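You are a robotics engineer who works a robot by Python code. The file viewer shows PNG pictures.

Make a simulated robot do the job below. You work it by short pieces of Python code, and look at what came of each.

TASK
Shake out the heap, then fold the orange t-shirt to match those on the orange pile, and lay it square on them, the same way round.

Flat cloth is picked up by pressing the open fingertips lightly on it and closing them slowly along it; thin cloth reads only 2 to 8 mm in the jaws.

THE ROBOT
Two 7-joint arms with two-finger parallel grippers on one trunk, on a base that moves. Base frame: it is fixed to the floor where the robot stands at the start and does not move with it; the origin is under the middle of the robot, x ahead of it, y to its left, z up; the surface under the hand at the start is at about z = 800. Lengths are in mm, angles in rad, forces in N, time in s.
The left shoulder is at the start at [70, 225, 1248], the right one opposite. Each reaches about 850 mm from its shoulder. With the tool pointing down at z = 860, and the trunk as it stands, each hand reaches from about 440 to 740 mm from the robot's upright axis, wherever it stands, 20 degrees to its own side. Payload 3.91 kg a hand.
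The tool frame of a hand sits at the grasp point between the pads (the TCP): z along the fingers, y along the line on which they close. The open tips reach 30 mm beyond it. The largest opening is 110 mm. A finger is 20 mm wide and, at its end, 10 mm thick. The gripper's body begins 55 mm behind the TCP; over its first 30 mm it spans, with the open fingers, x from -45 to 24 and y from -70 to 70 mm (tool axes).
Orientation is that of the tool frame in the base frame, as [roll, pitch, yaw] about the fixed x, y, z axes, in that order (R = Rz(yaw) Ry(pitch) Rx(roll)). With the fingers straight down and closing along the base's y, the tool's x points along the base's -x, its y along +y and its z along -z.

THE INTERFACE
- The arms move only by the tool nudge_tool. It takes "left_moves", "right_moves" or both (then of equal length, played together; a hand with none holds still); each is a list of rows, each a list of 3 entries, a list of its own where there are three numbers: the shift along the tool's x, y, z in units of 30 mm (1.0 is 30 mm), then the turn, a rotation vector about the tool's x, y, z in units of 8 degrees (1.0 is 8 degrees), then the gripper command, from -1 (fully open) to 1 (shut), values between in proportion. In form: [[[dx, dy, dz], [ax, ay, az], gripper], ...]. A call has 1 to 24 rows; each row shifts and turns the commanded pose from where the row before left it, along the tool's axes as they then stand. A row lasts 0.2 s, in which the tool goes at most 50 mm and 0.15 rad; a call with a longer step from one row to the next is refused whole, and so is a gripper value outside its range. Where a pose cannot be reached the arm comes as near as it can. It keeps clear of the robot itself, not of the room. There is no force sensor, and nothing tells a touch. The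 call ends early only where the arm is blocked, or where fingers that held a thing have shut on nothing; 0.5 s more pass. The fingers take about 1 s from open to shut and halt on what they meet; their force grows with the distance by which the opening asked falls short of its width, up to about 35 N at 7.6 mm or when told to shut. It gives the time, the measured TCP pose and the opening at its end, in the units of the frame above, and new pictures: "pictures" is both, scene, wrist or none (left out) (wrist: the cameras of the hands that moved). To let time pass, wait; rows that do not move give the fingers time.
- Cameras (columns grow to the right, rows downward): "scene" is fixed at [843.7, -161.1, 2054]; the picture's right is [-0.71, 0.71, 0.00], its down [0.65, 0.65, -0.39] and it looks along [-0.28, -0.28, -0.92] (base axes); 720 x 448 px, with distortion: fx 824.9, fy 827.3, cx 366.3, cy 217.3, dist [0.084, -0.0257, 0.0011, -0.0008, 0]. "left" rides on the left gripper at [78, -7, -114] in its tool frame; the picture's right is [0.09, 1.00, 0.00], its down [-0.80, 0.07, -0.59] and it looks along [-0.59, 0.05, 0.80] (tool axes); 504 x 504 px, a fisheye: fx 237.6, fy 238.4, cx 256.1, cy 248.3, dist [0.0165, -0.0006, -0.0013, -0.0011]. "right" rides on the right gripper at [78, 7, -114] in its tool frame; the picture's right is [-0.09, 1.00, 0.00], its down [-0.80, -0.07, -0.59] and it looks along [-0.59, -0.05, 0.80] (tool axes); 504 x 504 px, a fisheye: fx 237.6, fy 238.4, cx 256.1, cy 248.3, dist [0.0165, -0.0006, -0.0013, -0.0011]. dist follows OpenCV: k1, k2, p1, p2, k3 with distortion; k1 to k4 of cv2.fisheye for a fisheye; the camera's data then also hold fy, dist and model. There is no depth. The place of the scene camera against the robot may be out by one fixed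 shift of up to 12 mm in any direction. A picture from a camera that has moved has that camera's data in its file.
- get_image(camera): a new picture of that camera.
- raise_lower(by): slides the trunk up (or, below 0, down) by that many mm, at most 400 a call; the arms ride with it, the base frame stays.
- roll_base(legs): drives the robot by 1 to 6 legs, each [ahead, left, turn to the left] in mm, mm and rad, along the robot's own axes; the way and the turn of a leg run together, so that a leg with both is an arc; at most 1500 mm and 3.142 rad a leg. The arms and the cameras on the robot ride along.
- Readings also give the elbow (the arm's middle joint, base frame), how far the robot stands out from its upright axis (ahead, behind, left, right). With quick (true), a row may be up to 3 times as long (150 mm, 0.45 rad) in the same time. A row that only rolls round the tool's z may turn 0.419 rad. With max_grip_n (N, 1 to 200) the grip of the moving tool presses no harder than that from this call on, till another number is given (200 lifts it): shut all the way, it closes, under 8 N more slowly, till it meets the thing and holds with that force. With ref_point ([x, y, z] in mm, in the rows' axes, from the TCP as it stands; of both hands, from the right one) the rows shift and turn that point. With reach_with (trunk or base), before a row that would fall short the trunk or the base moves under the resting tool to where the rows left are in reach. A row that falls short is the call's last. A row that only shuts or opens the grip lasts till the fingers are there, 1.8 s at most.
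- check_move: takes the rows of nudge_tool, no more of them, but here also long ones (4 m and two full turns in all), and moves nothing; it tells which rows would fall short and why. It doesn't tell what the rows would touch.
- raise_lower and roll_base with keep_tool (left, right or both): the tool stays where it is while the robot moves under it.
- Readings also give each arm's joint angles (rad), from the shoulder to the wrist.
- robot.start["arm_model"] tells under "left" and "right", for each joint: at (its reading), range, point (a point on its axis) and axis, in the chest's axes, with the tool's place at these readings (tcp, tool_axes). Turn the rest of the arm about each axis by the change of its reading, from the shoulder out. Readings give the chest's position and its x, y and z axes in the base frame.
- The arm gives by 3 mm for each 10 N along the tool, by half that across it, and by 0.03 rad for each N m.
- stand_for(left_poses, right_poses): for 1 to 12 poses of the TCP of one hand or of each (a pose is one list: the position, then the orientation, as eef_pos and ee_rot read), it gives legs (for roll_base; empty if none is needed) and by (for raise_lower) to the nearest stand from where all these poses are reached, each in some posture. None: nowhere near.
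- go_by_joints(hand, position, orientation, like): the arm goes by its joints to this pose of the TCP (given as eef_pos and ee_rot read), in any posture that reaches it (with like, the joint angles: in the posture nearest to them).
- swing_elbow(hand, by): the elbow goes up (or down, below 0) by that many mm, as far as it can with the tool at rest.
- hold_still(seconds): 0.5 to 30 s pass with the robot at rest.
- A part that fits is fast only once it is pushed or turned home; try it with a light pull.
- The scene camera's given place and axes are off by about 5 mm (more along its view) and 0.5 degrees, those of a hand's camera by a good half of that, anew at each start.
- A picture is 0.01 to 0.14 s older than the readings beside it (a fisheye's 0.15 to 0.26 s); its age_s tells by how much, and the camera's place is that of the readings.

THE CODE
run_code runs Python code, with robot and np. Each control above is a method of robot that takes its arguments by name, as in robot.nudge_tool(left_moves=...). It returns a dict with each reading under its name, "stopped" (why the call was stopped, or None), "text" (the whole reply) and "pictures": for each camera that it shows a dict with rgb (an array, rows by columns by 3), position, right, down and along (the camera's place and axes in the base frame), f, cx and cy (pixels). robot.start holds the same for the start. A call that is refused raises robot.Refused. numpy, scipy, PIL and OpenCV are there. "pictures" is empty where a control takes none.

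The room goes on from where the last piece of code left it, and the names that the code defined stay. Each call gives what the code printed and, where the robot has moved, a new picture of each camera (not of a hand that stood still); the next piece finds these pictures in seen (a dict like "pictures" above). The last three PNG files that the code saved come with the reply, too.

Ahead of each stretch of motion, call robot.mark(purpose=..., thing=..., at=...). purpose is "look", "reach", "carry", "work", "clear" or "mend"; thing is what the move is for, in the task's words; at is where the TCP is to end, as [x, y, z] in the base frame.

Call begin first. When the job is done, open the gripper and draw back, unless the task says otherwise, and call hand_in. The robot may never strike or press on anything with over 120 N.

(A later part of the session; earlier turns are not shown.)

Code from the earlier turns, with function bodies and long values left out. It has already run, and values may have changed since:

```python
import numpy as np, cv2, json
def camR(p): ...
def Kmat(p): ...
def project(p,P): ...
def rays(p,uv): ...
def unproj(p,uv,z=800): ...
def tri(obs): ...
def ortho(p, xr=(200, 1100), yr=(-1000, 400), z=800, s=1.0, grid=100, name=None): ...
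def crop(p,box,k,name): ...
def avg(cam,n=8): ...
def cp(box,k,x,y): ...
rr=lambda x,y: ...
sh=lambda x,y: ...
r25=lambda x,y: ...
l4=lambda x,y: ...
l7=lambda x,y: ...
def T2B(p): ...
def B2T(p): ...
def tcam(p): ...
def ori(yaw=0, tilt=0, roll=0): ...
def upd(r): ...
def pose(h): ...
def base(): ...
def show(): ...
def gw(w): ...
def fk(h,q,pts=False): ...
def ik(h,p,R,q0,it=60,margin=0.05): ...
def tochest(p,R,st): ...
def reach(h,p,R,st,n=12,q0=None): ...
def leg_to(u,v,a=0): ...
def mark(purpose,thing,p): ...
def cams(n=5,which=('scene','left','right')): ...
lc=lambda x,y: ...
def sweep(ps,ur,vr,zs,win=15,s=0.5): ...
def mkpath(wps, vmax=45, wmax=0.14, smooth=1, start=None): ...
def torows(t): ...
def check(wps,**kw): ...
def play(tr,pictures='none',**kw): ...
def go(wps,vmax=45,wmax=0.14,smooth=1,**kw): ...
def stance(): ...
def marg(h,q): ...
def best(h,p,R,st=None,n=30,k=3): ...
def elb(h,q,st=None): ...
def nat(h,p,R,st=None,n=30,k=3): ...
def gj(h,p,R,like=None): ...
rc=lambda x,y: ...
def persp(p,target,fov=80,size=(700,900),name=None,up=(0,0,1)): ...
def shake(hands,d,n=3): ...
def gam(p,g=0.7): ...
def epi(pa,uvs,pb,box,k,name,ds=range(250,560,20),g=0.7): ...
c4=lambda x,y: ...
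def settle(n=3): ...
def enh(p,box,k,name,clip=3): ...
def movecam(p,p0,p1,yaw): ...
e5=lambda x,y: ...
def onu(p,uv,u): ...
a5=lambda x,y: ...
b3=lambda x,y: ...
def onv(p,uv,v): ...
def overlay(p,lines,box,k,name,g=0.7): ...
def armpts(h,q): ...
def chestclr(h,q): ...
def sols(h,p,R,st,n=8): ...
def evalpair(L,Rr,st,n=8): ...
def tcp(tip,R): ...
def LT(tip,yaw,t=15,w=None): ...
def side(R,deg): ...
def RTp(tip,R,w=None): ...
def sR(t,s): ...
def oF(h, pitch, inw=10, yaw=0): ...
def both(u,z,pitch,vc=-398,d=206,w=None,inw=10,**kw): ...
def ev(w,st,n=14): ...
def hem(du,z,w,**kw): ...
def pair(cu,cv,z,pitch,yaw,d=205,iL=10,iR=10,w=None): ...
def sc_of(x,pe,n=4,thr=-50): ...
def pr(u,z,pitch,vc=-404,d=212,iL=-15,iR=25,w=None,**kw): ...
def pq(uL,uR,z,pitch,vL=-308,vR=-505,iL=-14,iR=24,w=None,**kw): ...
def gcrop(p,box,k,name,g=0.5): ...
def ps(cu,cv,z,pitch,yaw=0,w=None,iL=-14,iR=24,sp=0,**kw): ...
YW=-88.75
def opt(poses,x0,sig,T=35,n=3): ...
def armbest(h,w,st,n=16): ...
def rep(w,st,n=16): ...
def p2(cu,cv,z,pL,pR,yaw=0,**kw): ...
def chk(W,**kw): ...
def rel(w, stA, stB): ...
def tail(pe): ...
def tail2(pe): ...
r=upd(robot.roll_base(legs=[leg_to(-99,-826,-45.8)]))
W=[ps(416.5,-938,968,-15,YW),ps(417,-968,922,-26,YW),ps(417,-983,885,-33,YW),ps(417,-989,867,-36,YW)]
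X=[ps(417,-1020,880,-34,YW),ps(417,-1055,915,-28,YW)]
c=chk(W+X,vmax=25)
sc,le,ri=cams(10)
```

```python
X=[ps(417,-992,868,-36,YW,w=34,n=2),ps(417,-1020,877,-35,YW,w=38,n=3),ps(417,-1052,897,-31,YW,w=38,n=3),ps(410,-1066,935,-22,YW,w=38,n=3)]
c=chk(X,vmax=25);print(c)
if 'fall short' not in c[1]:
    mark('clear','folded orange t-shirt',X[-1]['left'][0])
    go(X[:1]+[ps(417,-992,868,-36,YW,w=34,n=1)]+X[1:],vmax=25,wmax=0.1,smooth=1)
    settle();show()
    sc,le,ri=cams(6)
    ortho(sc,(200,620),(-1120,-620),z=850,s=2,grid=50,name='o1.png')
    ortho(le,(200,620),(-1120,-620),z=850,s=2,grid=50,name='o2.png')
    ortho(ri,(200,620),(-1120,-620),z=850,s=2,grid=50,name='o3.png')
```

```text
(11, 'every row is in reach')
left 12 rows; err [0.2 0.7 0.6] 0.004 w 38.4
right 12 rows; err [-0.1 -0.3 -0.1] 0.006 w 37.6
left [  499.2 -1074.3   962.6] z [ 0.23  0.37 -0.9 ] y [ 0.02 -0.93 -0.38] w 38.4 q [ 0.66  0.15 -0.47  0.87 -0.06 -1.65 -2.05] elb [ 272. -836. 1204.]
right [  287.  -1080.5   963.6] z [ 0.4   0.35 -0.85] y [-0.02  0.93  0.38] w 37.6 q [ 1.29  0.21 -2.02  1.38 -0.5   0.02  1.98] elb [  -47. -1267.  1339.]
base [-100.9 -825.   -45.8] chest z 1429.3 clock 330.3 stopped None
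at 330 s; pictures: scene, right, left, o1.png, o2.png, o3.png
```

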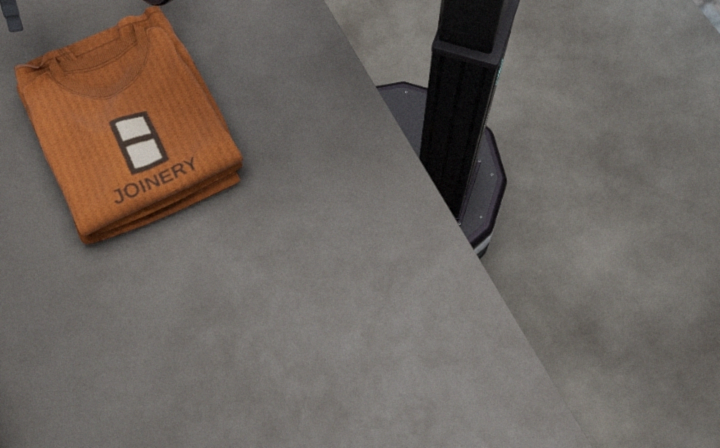

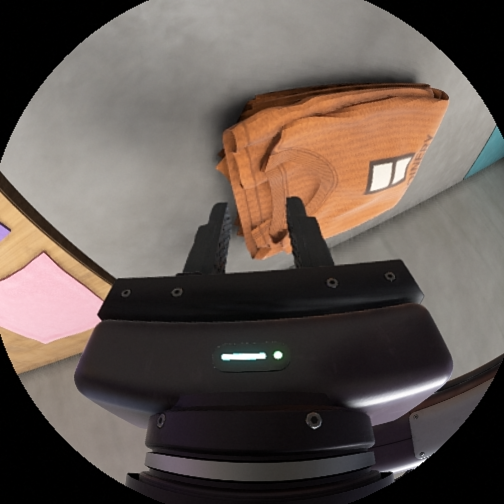

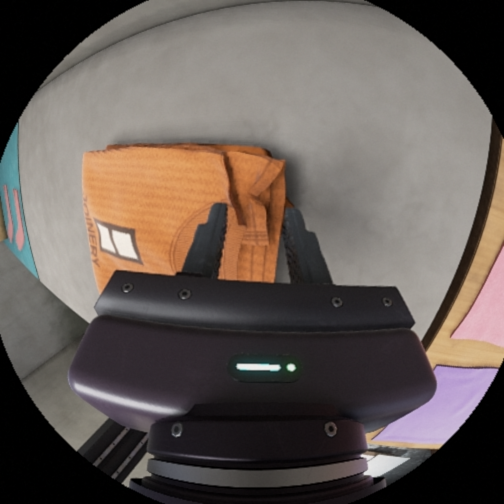

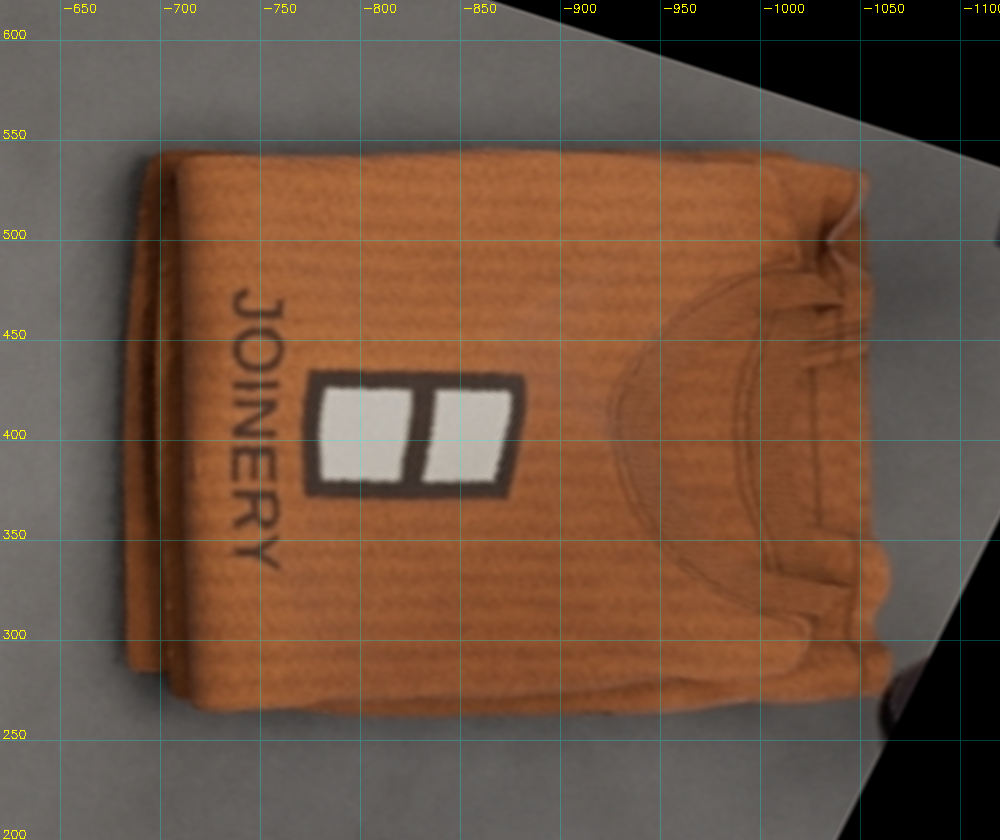

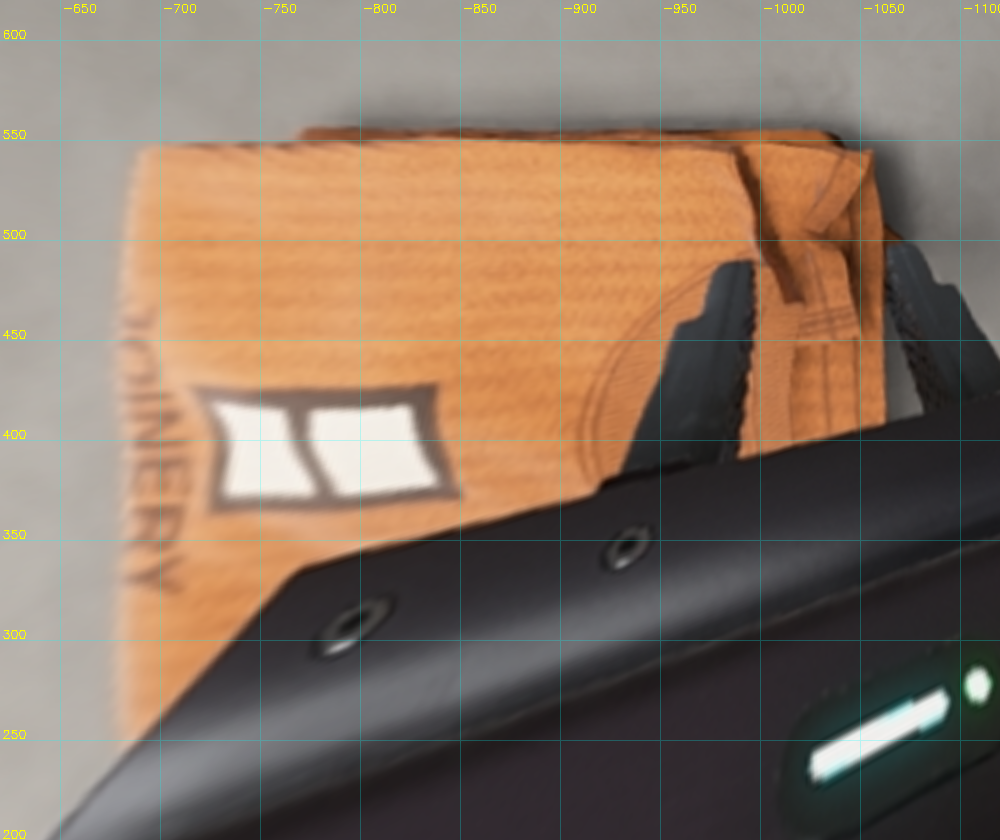

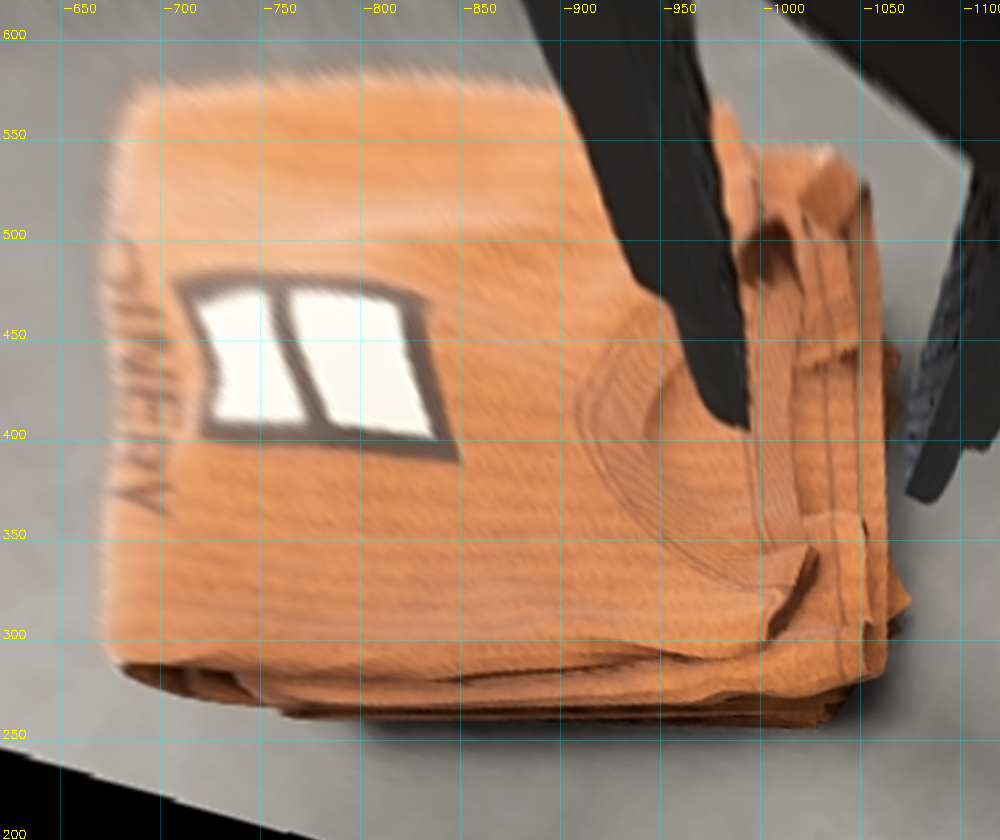

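```python
sc,le,ri=cams(10)
gcrop(sc,(0,0,200,125),7,'a.png',0.7)
gcrop(le,(190,125,320,285),7,'b.png',0.8)
gcrop(ri,(205,80,345,270),6,'c.png',0.8)
print(le['position'],ri['position'])
```

```text
[  549.01 -1114.52  1083.9 ] [  170.69 -1103.13  1032.6 ]
at 330 s; pictures: a.png, b.png, c.png
```

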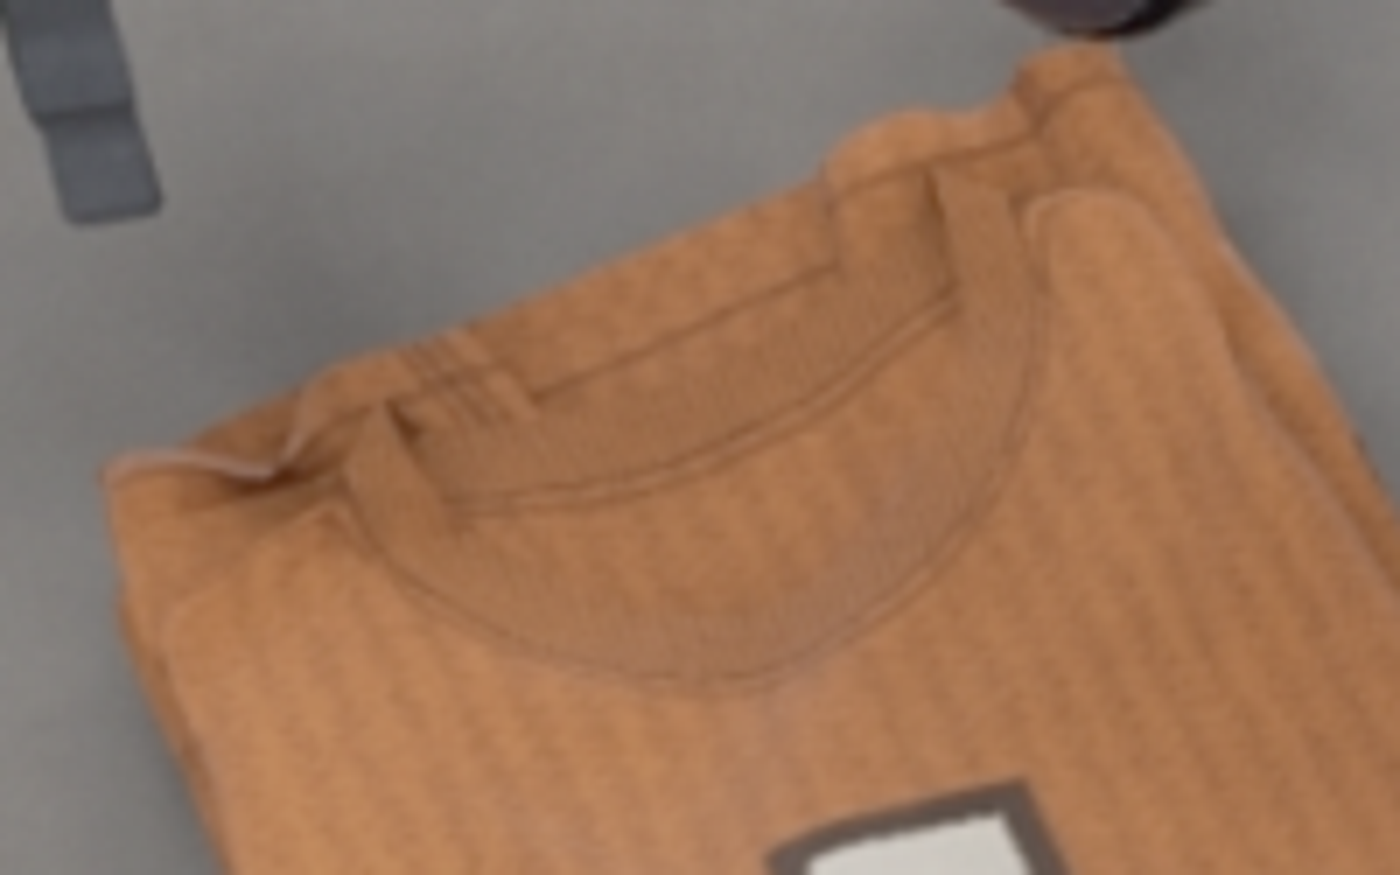

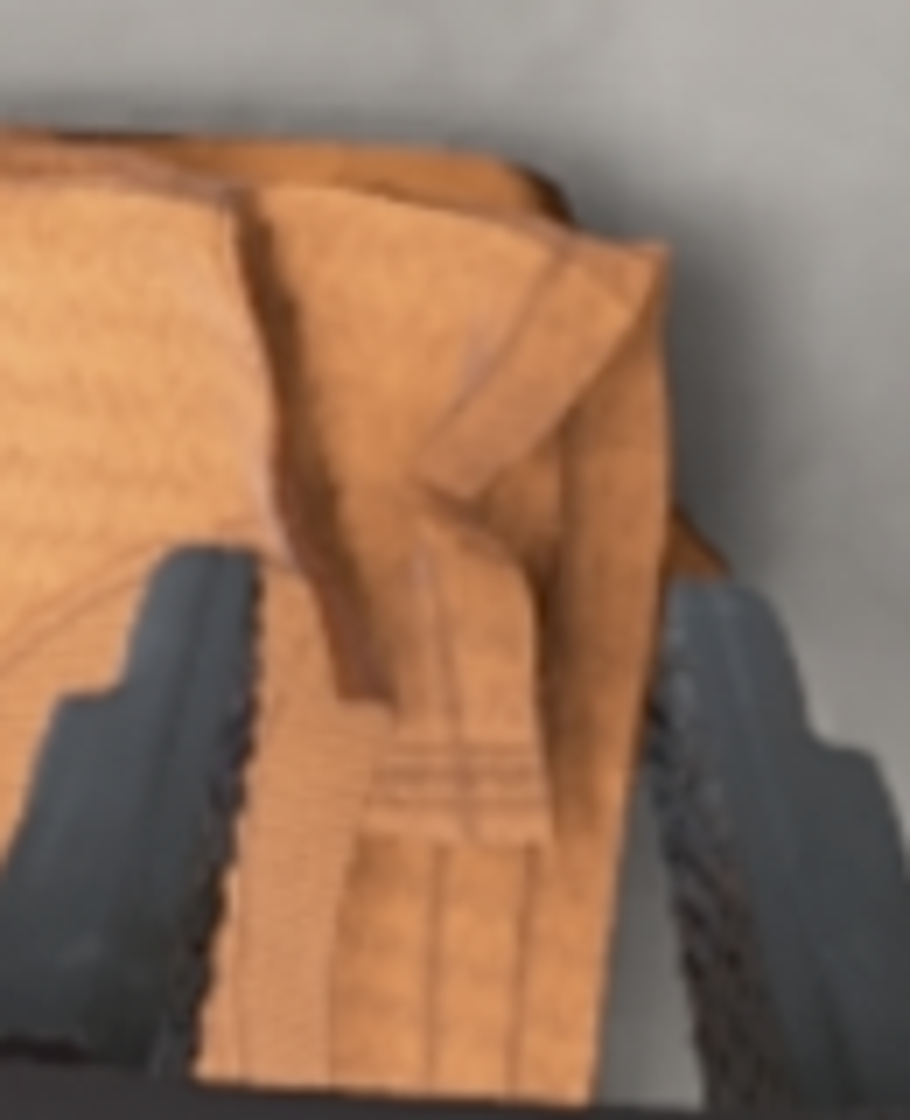

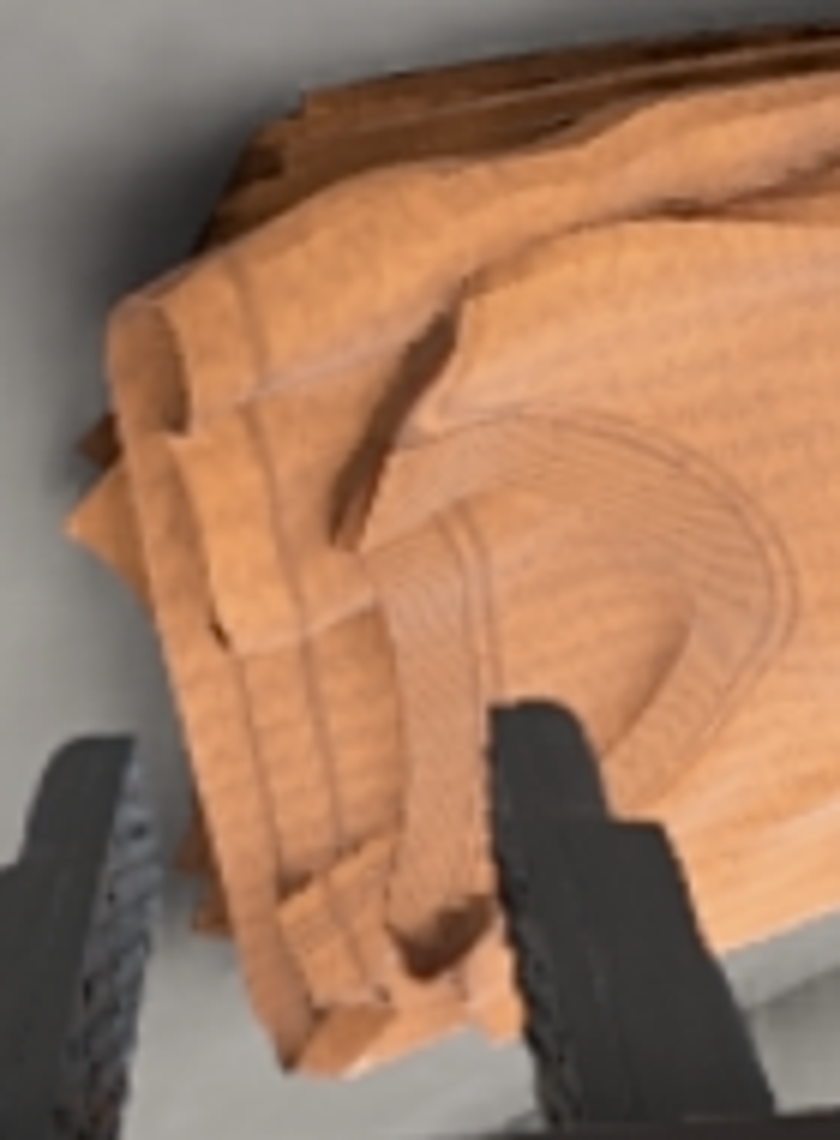

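```python
S=lambda x,y:(sc,((x+.5)/7-.5,(y+.5)/7-.5))
L_=lambda x,y:(le,(190+(x+.5)/7-.5,125+(y+.5)/7-.5))
R_=lambda x,y:(ri,(205+(x+.5)/6-.5,80+(y+.5)/6-.5))
for nm,o in dict(farcollar=[S(383,400),L_(340,695),R_(420,978)],farcollarLR=[L_(340,695),R_(420,978)],farsh=[S(165,620),L_(232,205)],farneck=[S(340,505),L_(268,520)],
   nearcollar=[S(930,168),R_(358,548)],nearneck=[S(1035,205),R_(415,432)],nearsh=[S(1150,215),R_(465,290)],
   farhem=[S(105,470),L_(668,248),R_(290,1072)],farflapin=[S(470,332),L_(550,845),R_(280,905)],farflapinLR=[L_(550,845),R_(280,905)],nearflapin=[S(828,160),R_(232,655)],
   farflapseam=[S(440,385),L_(465,775),R_(335,920)],nearflapseam=[S(835,200),R_(302,640)],flapridge=[S(275,472),L_(470,495),R_(392,1008)],
   nearhem=[S(1110,48),R_(115,320)],frontneck=[S(720,692),R_(797,600)]).items():
    X_,e=tri(o);print(nm,X_.round(),e)
```

```text
farcollar [  471. -1022.   870.] [5.0, 5.0, 0.9]
farcollarLR [  475. -1020.   867.] [0.1, 0.1]
farsh [ 539. -995.  863.] [6.0, 6.0]
farneck [  492. -1005.   863.] [6.3, 6.3]
nearcollar [  328. -1031.   869.] [1.1, 1.1]
nearneck [  310. -1017.   862.] [3.3, 3.3]
nearsh [  288. -1005.   858.] [4.5, 4.5]
farhem [  539. -1054.   845.] [5.5, 5.8, 2.9]
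farflapin [  447. -1049.   849.] [4.5, 4.2, 1.5]
farflapinLR [  451. -1048.   847.] [0.9, 0.9]
nearflapin [  349. -1053.   860.] [2.0, 2.0]
farflapseam [  458. -1036.   852.] [3.5, 3.3, 0.5]
nearflapseam [  352. -1040.   861.] [1.5, 1.5]
flapridge [  501. -1028.   856.] [4.0, 5.9, 4.9]
nearhem [  277. -1059.   854.] [5.0, 5.0]
frontneck [ 416. -915.  854.] [12.2, 12.2]
at 330 s; pictures: none, as the robot has not moved
```

```python
offs=[]
for s_,l_,r_ in ((S(383,400),L_(340,695),R_(420,978)),(S(470,332),L_(550,845),R_(280,905)),(S(440,385),L_(465,775),R_(335,920)),(S(105,470),L_(668,248),R_(290,1072))):
    X_,e=tri([l_,r_]);Y_=unproj(sc,s_[1],X_[2])[0];offs.append(X_-Y_);print(X_.round(),e,(X_-Y_).round(1))
off=np.mean(offs,0);sc2=dict(sc);sc2['position']=sc['position']+off
S=lambda x,y:(sc2,((x+.5)/7-.5,(y+.5)/7-.5))
for nm,o in dict(farsh=[S(165,620),L_(232,205)],farneck=[S(340,505),L_(268,520)],
   nearcollar=[S(930,168),R_(358,548)],nearneck=[S(1035,205),R_(415,432)],nearsh=[S(1150,215),R_(465,290)],
   nearflapin=[S(828,160),R_(232,655)],nearflapseam=[S(835,200),R_(302,640)],nearseam2=[S(1035,130),R_(252,402)],nearseam3=[S(1120,85),R_(235,255)],
   flapridge=[S(275,472),L_(470,495)],flapridge2=[L_(470,495),R_(392,1008)],farseam=[S(180,510),L_(545,275)],
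   backcollar_near=[S(955,300),R_(445,510)],
   nearhem=[S(1110,48),R_(115,320)]).items():
    X_,e=tri(o);print(nm,X_.round(),e)
for nm,o in dict(shadow_far1=L_(275,260),shadow_far2=L_(305,400),shadow_far3=L_(335,520),shadow_far4=L_(390,690),edge_far1=L_(245,270),edge_far2=L_(272,400),edge_far3=L_(310,580),
                 sh_n1=R_(440,310),sh_n2=R_(370,420),sh_n3=R_(335,500),e_n1=R_(450,360),e_n2=R_(395,450)).items():
    print(nm,[unproj(o[0],o[1],z)[0].round() for z in (848,856,864)])
```

```text
[  475. -1020.   867.] [0.1, 0.1] [ 8.2  7.4 -0. ]
[  451. -1048.   847.] [0.9, 0.9] [7.8 4.4 0. ]
[  461. -1035.   851.] [0.0, 0.0] [6.3 3.3 0. ]
[  545. -1052.   841.] [2.0, 2.0] [10.1  7.3  0. ]
farsh [ 543. -992.  860.] [1.7, 1.7]
farneck [  496. -1003.   861.] [1.7, 1.7]
nearcollar [  335. -1029.   863.] [0.2, 0.2]
nearneck [  317. -1014.   856.] [1.7, 1.7]
nearsh [  294. -1003.   852.] [2.5, 2.5]
nearflapin [  357. -1051.   854.] [1.2, 1.2]
nearflapseam [  359. -1038.   855.] [0.6, 0.6]
nearseam2 [  308. -1040.   849.] [0.8, 0.8]
nearseam3 [  282. -1041.   849.] [1.6, 1.6]
flapridge [  505. -1030.   848.] [1.1, 1.1]
flapridge2 [  505. -1028.   855.] [4.7, 4.7]
farseam [  534. -1036.   839.] [3.7, 3.7]
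backcollar_near [  345. -1004.   848.] [1.8, 1.8]
nearhem [  283. -1058.   847.] [3.3, 3.3]
shadow_far1 [array([ 536., -994.,  848.]), array([ 537., -998.,  856.]), array([  537., -1002.,   864.])]
shadow_far2 [array([  515., -1001.,   848.]), array([  516., -1005.,   856.]), array([  517., -1009.,   864.])]
shadow_far3 [array([  497., -1008.,   848.]), array([  498., -1012.,   856.]), array([  500., -1015.,   864.])]
shadow_far4 [array([  471., -1020.,   848.]), array([  474., -1023.,   856.]), array([  476., -1026.,   864.])]
edge_far1 [array([ 534., -989.,  848.]), array([ 535., -993.,  856.]), array([ 535., -997.,  864.])]
edge_far2 [array([ 514., -995.,  848.]), array([ 515., -999.,  856.]), array([  516., -1003.,   864.])]
edge_far3 [array([  486., -1005.,   848.]), array([  488., -1008.,   856.]), array([  490., -1012.,   864.])]
sh_n1 [array([  302., -1006.,   848.]), array([  296., -1010.,   856.]), array([  290., -1014.,   864.])]
sh_n2 [array([  320., -1019.,   848.]), array([  314., -1023.,   856.]), array([  307., -1027.,   864.])]
sh_n3 [array([  335., -1027.,   848.]), array([  328., -1030.,   856.]), array([  321., -1034.,   864.])]
e_n1 [array([  312., -1004.,   848.]), array([  306., -1008.,   856.]), array([  300., -1013.,   864.])]
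e_n2 [array([  329., -1015.,   848.]), array([  322., -1019.,   856.]), array([  315., -1022.,   864.])]
at 330 s; pictures: none, as the robot has not moved
```

```python
from scipy import ndimage as ndi
def samp(p,U,Vv,z):
    P=np.stack([U.ravel(),Vv.ravel(),np.full(U.size,float(z))],1)
    uv=project(p,P);g=p['rgb'].astype(float).mean(2)
    return ndi.map_coordinates(g,[uv[:,1],uv[:,0]],order=1,mode='nearest').reshape(U.shape)
def sweep(a,b,u,v,r=16,zs=range(838,876,1)):
    U,Vv=np.meshgrid(np.arange(u-r-6,u+r+6.1),np.arange(v-r-6,v+r+6.1),indexing='ij');o=[]
    for z in zs:
        A_,B_=[np.log(samp(p,U,Vv,z)+5) for p in(a,b)]
        A_,B_=[(ndi.gaussian_filter(x,1.3)-ndi.gaussian_filter(x,4))[6:-6,6:-6] for x in(A_,B_)]
        A_-=A_.mean();B_-=B_.mean();o.append((A_*B_).sum()/np.sqrt((A_**2).sum()*(B_**2).sum()))
    i=int(np.argmax(o));return list(zs)[i],round(o[i],2)
for u,v in ((325,-985),(330,-965),(345,-945),(415,-918),(480,-955),(495,-975),(400,-990),(330,-1040),(400,-1030),(415,-800),(415,-740)):
    print(u,v,'sc-ri',sweep(sc2,ri,u,v),'sc-le',sweep(sc2,le,u,v),'le-ri',sweep(le,ri,u,v))
ortho(sc2,(260,570),(-1080,-890),z=855,s=4,grid=20,name='o1.png')
ortho(le,(260,570),(-1080,-890),z=855,s=4,grid=20,name='o2.png')
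ortho(ri,(260,570),(-1080,-890),z=855,s=4,grid=20,name='o3.png')
```

```text
325 -985 sc-ri (856, np.float64(0.51)) sc-le (871, np.float64(0.24)) le-ri (840, np.float64(0.28))
330 -965 sc-ri (853, np.float64(0.8)) sc-le (845, np.float64(0.24)) le-ri (844, np.float64(0.3))
345 -945 sc-ri (853, np.float64(0.9)) sc-le (851, np.float64(0.24)) le-ri (860, np.float64(0.24))
415 -918 sc-ri (859, np.float64(0.31)) sc-le (871, np.float64(0.29)) le-ri (853, np.float64(0.47))
480 -955 sc-ri (842, np.float64(0.24)) sc-le (853, np.float64(0.37)) le-ri (856, np.float64(0.13))
495 -975 sc-ri (869, np.float64(0.23)) sc-le (849, np.float64(0.31)) le-ri (860, np.float64(0.24))
400 -990 sc-ri (873, np.float64(0.43)) sc-le (866, np.float64(0.31)) le-ri (849, np.float64(0.08))
330 -1040 sc-ri (862, np.float64(0.34)) sc-le (838, np.float64(0.08)) le-ri (841, np.float64(0.27))
400 -1030 sc-ri (839, np.float64(0.74)) sc-le (854, np.float64(0.24)) le-ri (869, np.float64(0.38))
415 -800 sc-ri (875, np.float64(0.35)) sc-le (875, np.float64(0.29)) le-ri (875, np.float64(0.83))
415 -740 sc-ri (867, np.float64(0.43)) sc-le (869, np.float64(0.52)) le-ri (840, np.float64(0.68))
at 330 s; pictures: o1.png, o2.png, o3.png
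```

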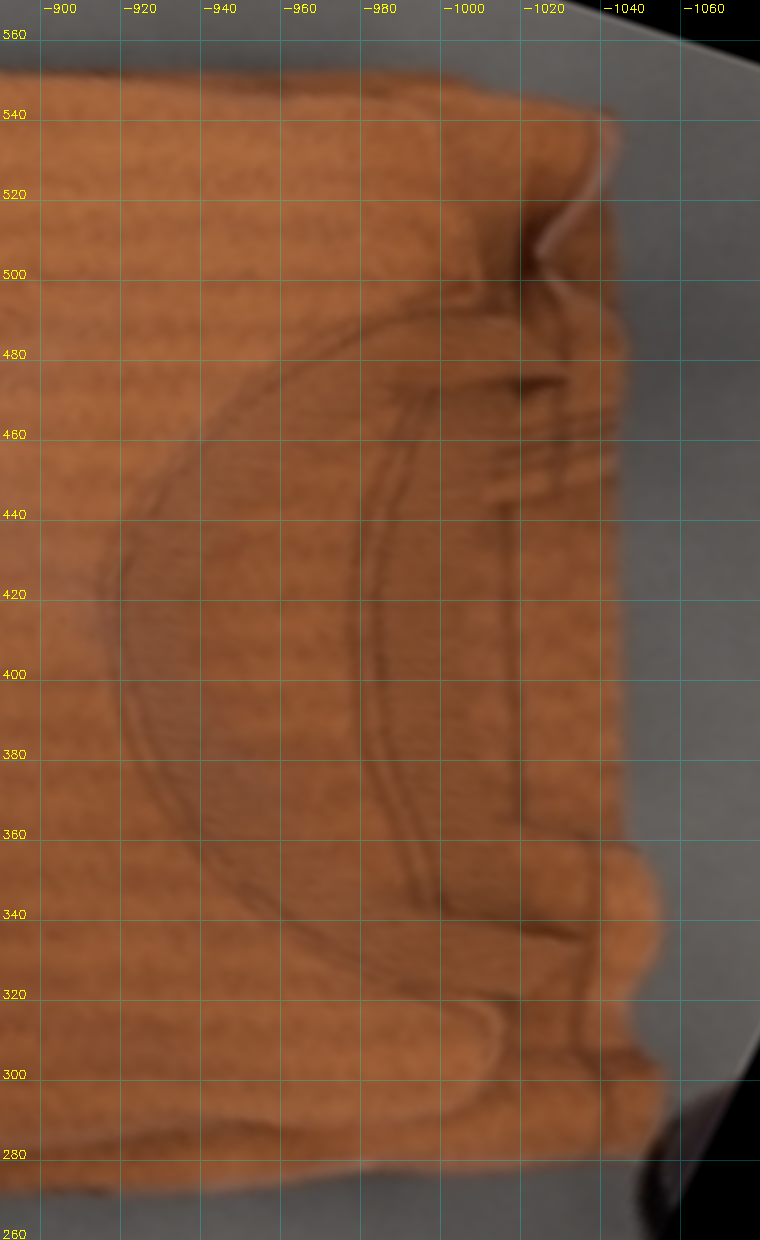

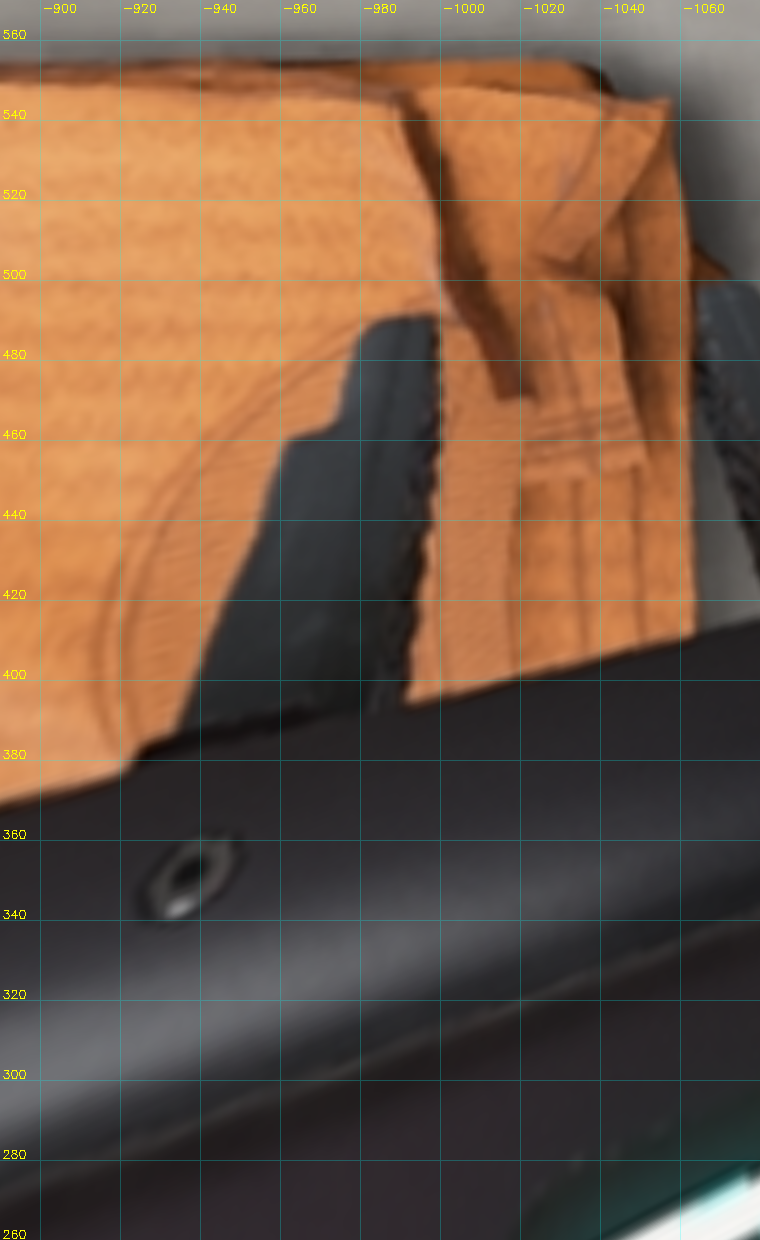

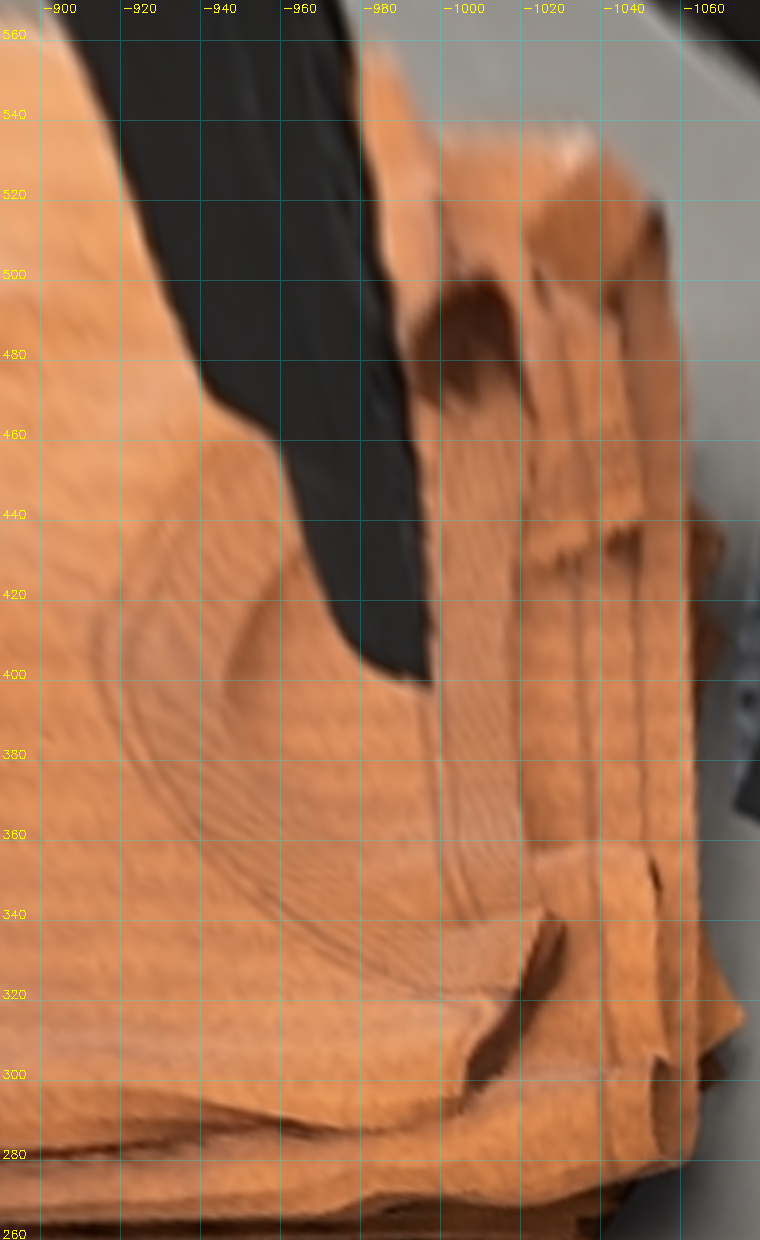

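```python
def pe(EL,ER,w,pitch=-45,iL=-8,iR=12,wgeo=None,**kw):
    o={}
    for h,E,i in(('left',EL,iL),('right',ER,iR)):
        R=oF(h,pitch,i,YW);n=R[:,1]*np.sign(R[1,1])
        o[h]=RTp(np.array(E,float)+n*(w if wgeo is None else wgeo)/2,R,w)
    o.update(kw);return o
def seq(pitch,iL,iR):
    k=dict(pitch=pitch,iL=iL,iR=iR)
    return [pe((497,-1030,885),(324,-1046,885),32,**k),pe((497,-1014,846),(324,-1031,847),32,**k),pe((497,-993,845),(324,-1008,847),32,**k),
            pe((497,-993,862),(324,-1008,863),4,**k),pe((497,-1036,868),(324,-1048,868),4,**k),pe((497,-1070,890),(324,-1080,890),30,**k),pe((470,-1050,980),(310,-1060,980),40,pitch=-15,iL=-12,iR=20)]
st=stance()
for dzz in (0,-60,-120):
  for pitch,iL,iR in ((-45,-8,12),(-40,-12,16),(-35,-10,14)):
    b=(*st[:3],st[3]+dzz)
    print(dzz,pitch,iL,iR,chk([rel(w,st,b) for w in seq(pitch,iL,iR)],vmax=40))
```

```text
0 -45 -8 12 (13, "left hand would fall short: row 3, 4, 5, 6, 7, 8, 9, 10, 11 (row 3: the arm is stretched; short by 21.0 mm and 0.14 rad)\nright hand would fall short: row 5 (row 5: the arm would meet the robot's body; short by 9.0 mm and 0.0 rad)")
0 -40 -12 16 (12, 'left hand would fall short: row 2, 3, 4, 5, 6, 7, 8, 9 (row 2: the arm is stretched; short by 5.0 mm and 0.035 rad)')
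0 -35 -10 14 (12, 'left hand would fall short: row 7, 8 (row 7: the arm is stretched; short by 9.0 mm and 0.0 rad)')
-60 -45 -8 12 (13, 'left hand would fall short: row 8, 9, 10 (row 8: joint 4 at its end (1 is at the shoulder); short by 15.0 mm and 0.0 rad)')
-60 -40 -12 16 (12, 'every row is in reach')
-60 -35 -10 14 (12, 'every row is in reach')
-120 -45 -8 12 (13, 'left hand would fall short: row 12, 13 (row 12: joint 4, 5 at its end (1 is at the shoulder); short by 32.0 mm and 0.157 rad)')
-120 -40 -12 16 (13, 'left hand would fall short: row 11, 12, 13 (row 11: joint 4, 5 at its end (1 is at the shoulder); short by 9.0 mm and 0.035 rad)')
-120 -35 -10 14 (13, 'left hand would fall short: row 11, 12, 13 (row 11: joint 6 at its end (1 is at the shoulder); short by 19.0 mm and 0.07 rad)')
at 330 s; pictures: scene
```

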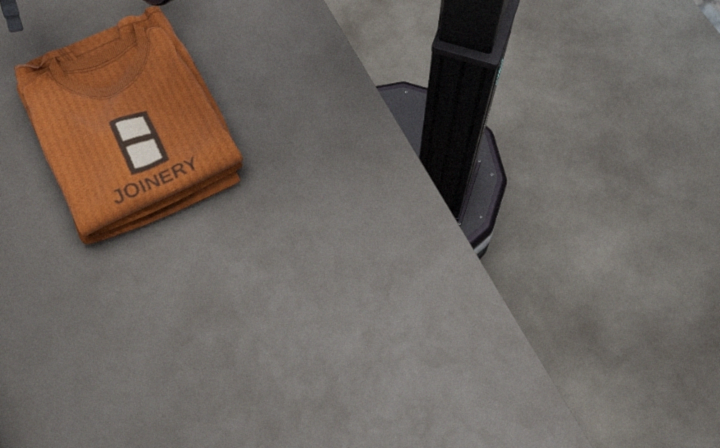

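```python
K=dict(pitch=-41,iL=-11,iR=15)
W=[pe((497,-1028,868),(324,-1044,868),32,**K),pe((497,-1013,847),(324,-1030,848),32,**K,n=3)]
mark('mend','shoulders of the orange t-shirt',W[-1]['left'][0])
r=upd(robot.raise_lower(by=-62))
c=chk(W+seq(-41,-11,15)[2:],vmax=40);print(c)
if 'fall short' not in c[1]:
    go(W,vmax=20,wmax=0.1,smooth=0)
    settle();show()
    sc,le,ri=cams(6)
    gcrop(le,(180,140,330,280),6,'b.png',0.7);gcrop(ri,(180,130,330,270),6,'c.png',0.7);gcrop(sc,(0,0,200,125),7,'a.png',0.7)
```

```text
(13, 'every row is in reach')
left 7 rows; err [ 0.7 -4.4  4.1] 0.011 w 31.9
right 7 rows; err [ 0.4 -2.3  2.8] 0.008 w 31.2
left [  492.2 -1024.8   883.8] z [ 0.18  0.64 -0.74] y [ 0.02 -0.76 -0.65] w 31.9 q [ 0.75  0.12 -0.62  0.59 -0.03 -1.76 -2.09] elb [ 278. -859. 1160.]
right [  316.8 -1039.4   883.2] z [ 0.24  0.64 -0.73] y [-0.02  0.75  0.66] w 31.2 q [ 1.17 -0.05 -1.99  0.88 -0.58  0.56  1.94] elb [   -1. -1205.  1243.]
base [-100.9 -825.1  -45.8] chest z 1367.4 clock 333.4 stopped None
at 333 s; pictures: scene, right, left, b.png, c.png, a.png
```

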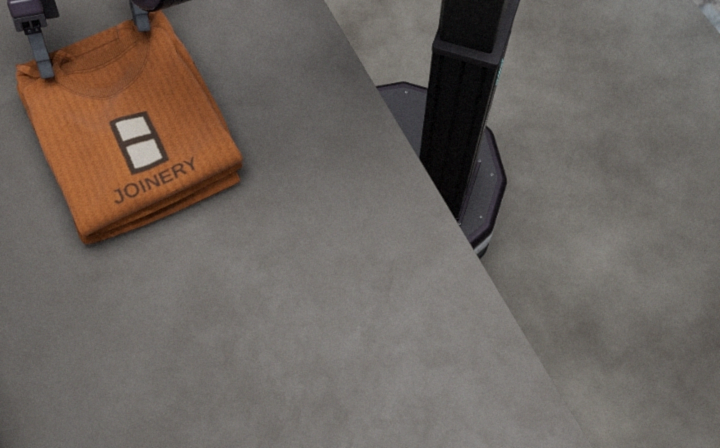

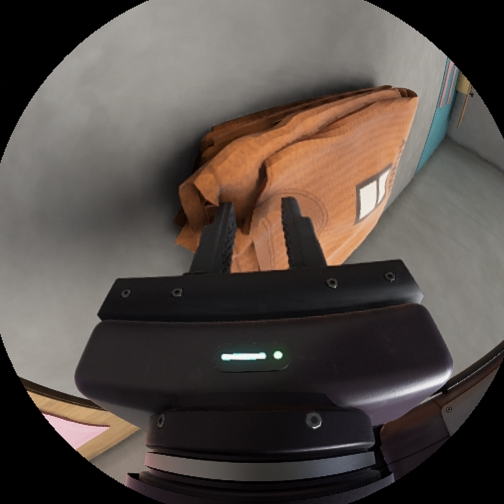

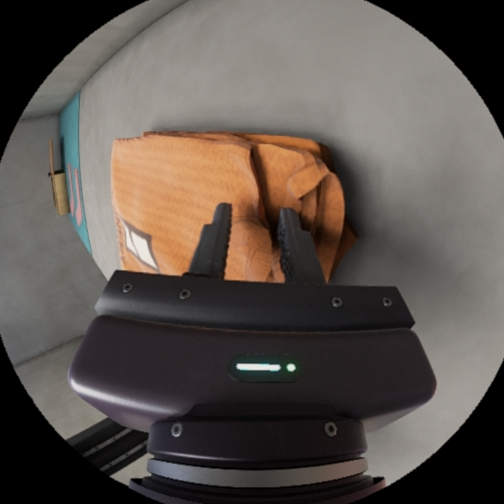

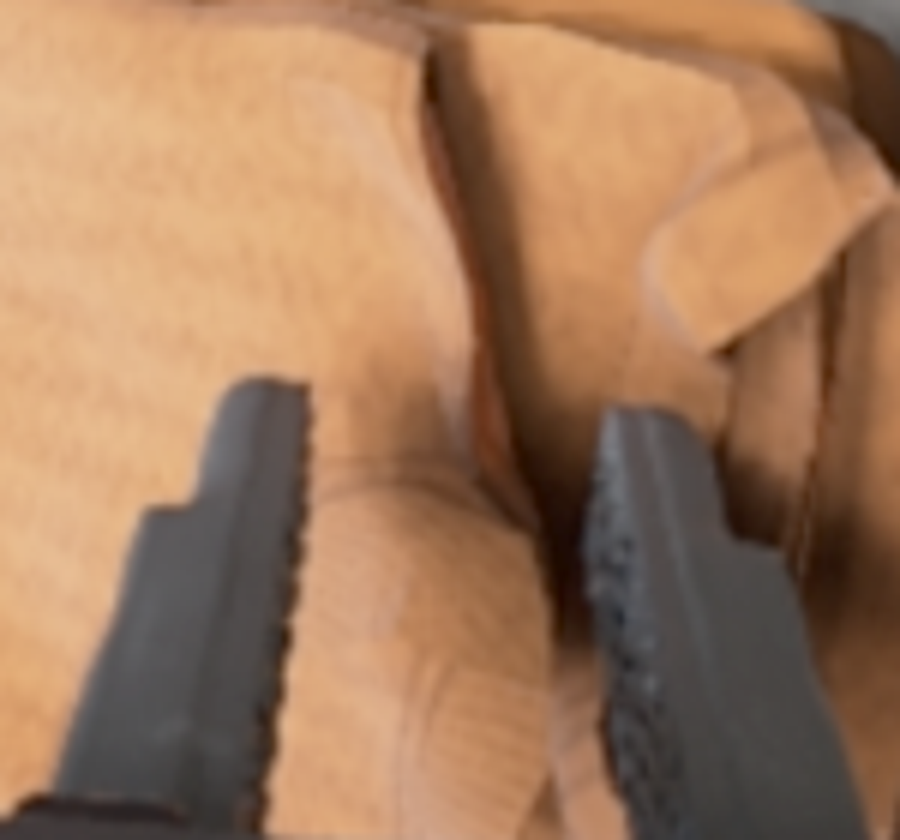

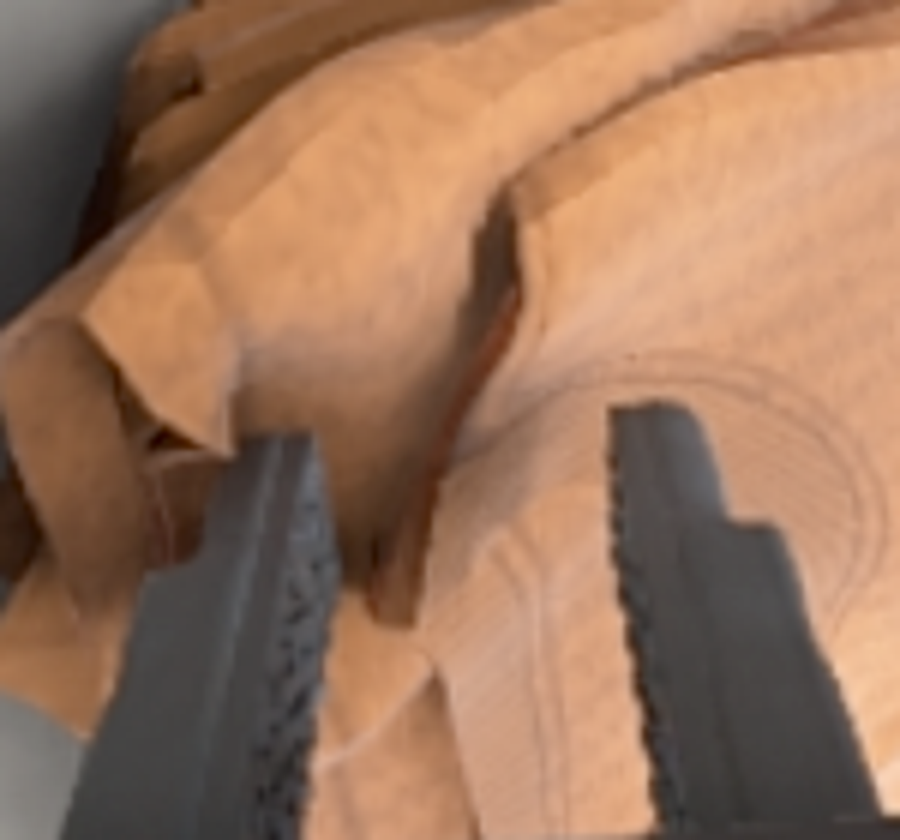

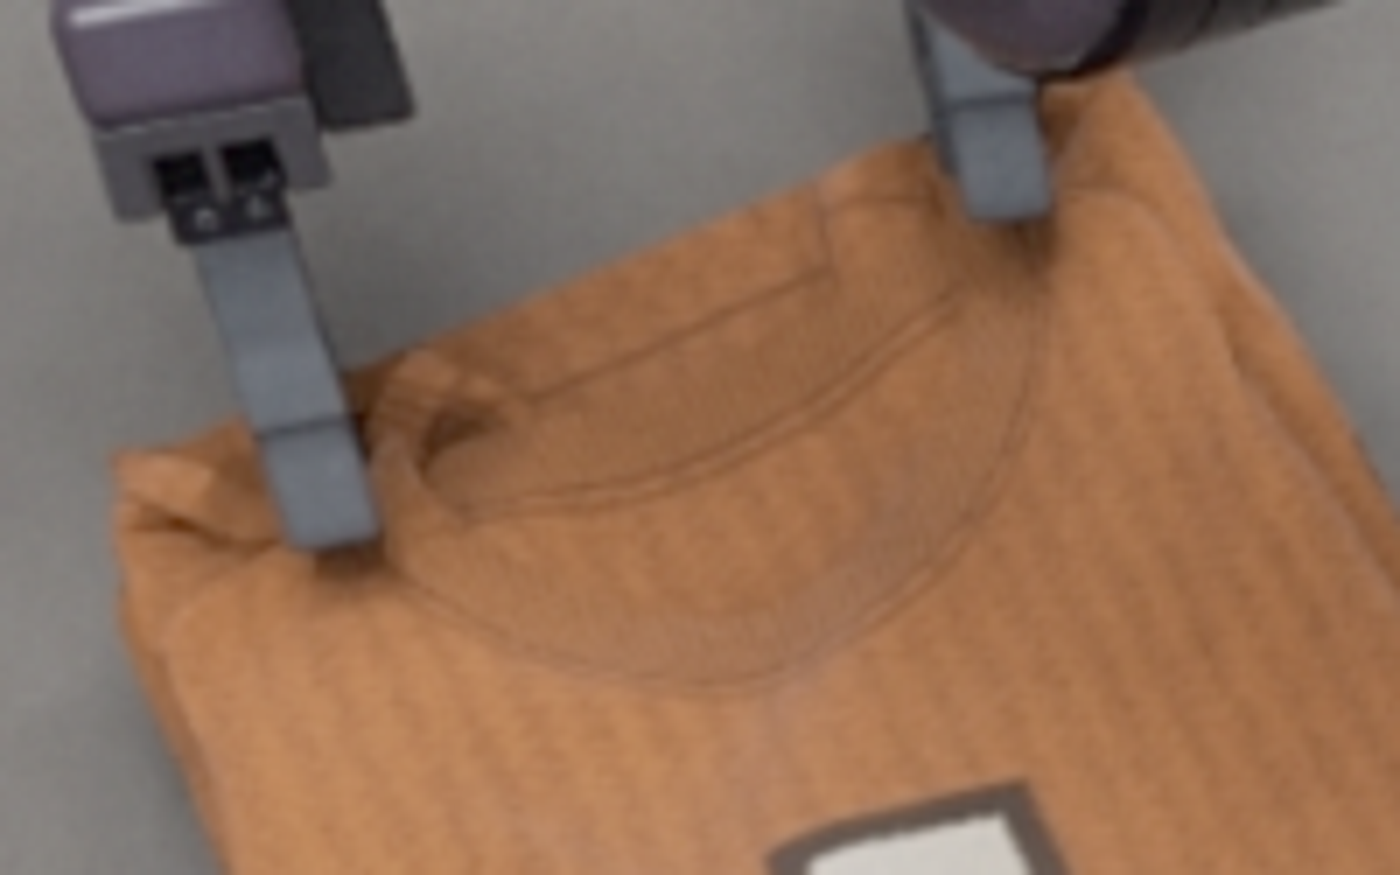

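```python
L_=lambda x,y:(le,(180+(x+.5)/6-.5,140+(y+.5)/6-.5))
R_=lambda x,y:(ri,(180+(x+.5)/6-.5,130+(y+.5)/6-.5))
print(le['position'],ri['position'])
def closest(o,u,v):
    d=rays(o[0],o[1])[0];p=o[0]['position'];t=np.dot([u-p[0],v-p[1]],d[:2])/np.dot(d[:2],d[:2]);return (p+t*d).round(1)
print('near collar tip',closest(R_(412,625),335,-1029),'under',closest(R_(375,610),335,-1029))
print('near neck',closest(R_(470,405),317,-1014),'corner',closest(R_(512,185),294,-1003))
print('far collar',closest(L_(552,745),475,-1020),'neck',closest(L_(478,470),496,-1003),'corner',closest(L_(425,45),543,-992))
for h in('left','right'):
    p,R=pose(h);n=R[:,1]*np.sign(R[1,1]);E=p+30*R[:,2]-n*16
    print(h,'lead',E.round(1),'corners',[(E+s*10*R[:,0]-10*n*k).round(1) for s in(1,-1) for k in(0,1)])
persp(ri,(324,-1018,858),fov=40,size=(900,700),name='c.png');persp(le,(497,-1008,858),fov=40,size=(900,700),name='b.png')
```

```text
[  548.14 -1099.71   983.8 ] [  214.1  -1095.51   954.7 ]
near collar tip [  335.1 -1029.2   861.9] under [  335.8 -1030.4   856.4]
near neck [  315.8 -1012.6   855.4] corner [  292.6 -1001.8   852.4]
far collar [  470.5 -1024.7   863.8] neck [  495.2 -1003.4   855.2] corner [ 543.5 -992.   859. ]
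left lead [  498.1 -1017.7   851.1] corners [array([  507.9, -1018.7,   852.6]), array([  508.1, -1026.3,   846.1]), array([  488.2, -1016.6,   849.6]), array([  488.4, -1024.2,   843. ])]
right lead [  324.5 -1032.2   850.9] corners [array([  314.8, -1030.8,   848.9]), array([  315. , -1038.4,   842.3]), array([  334.2, -1033.7,   852.8]), array([  334.4, -1041.2,   846.3])]
at 333 s; pictures: c.png, b.png
```

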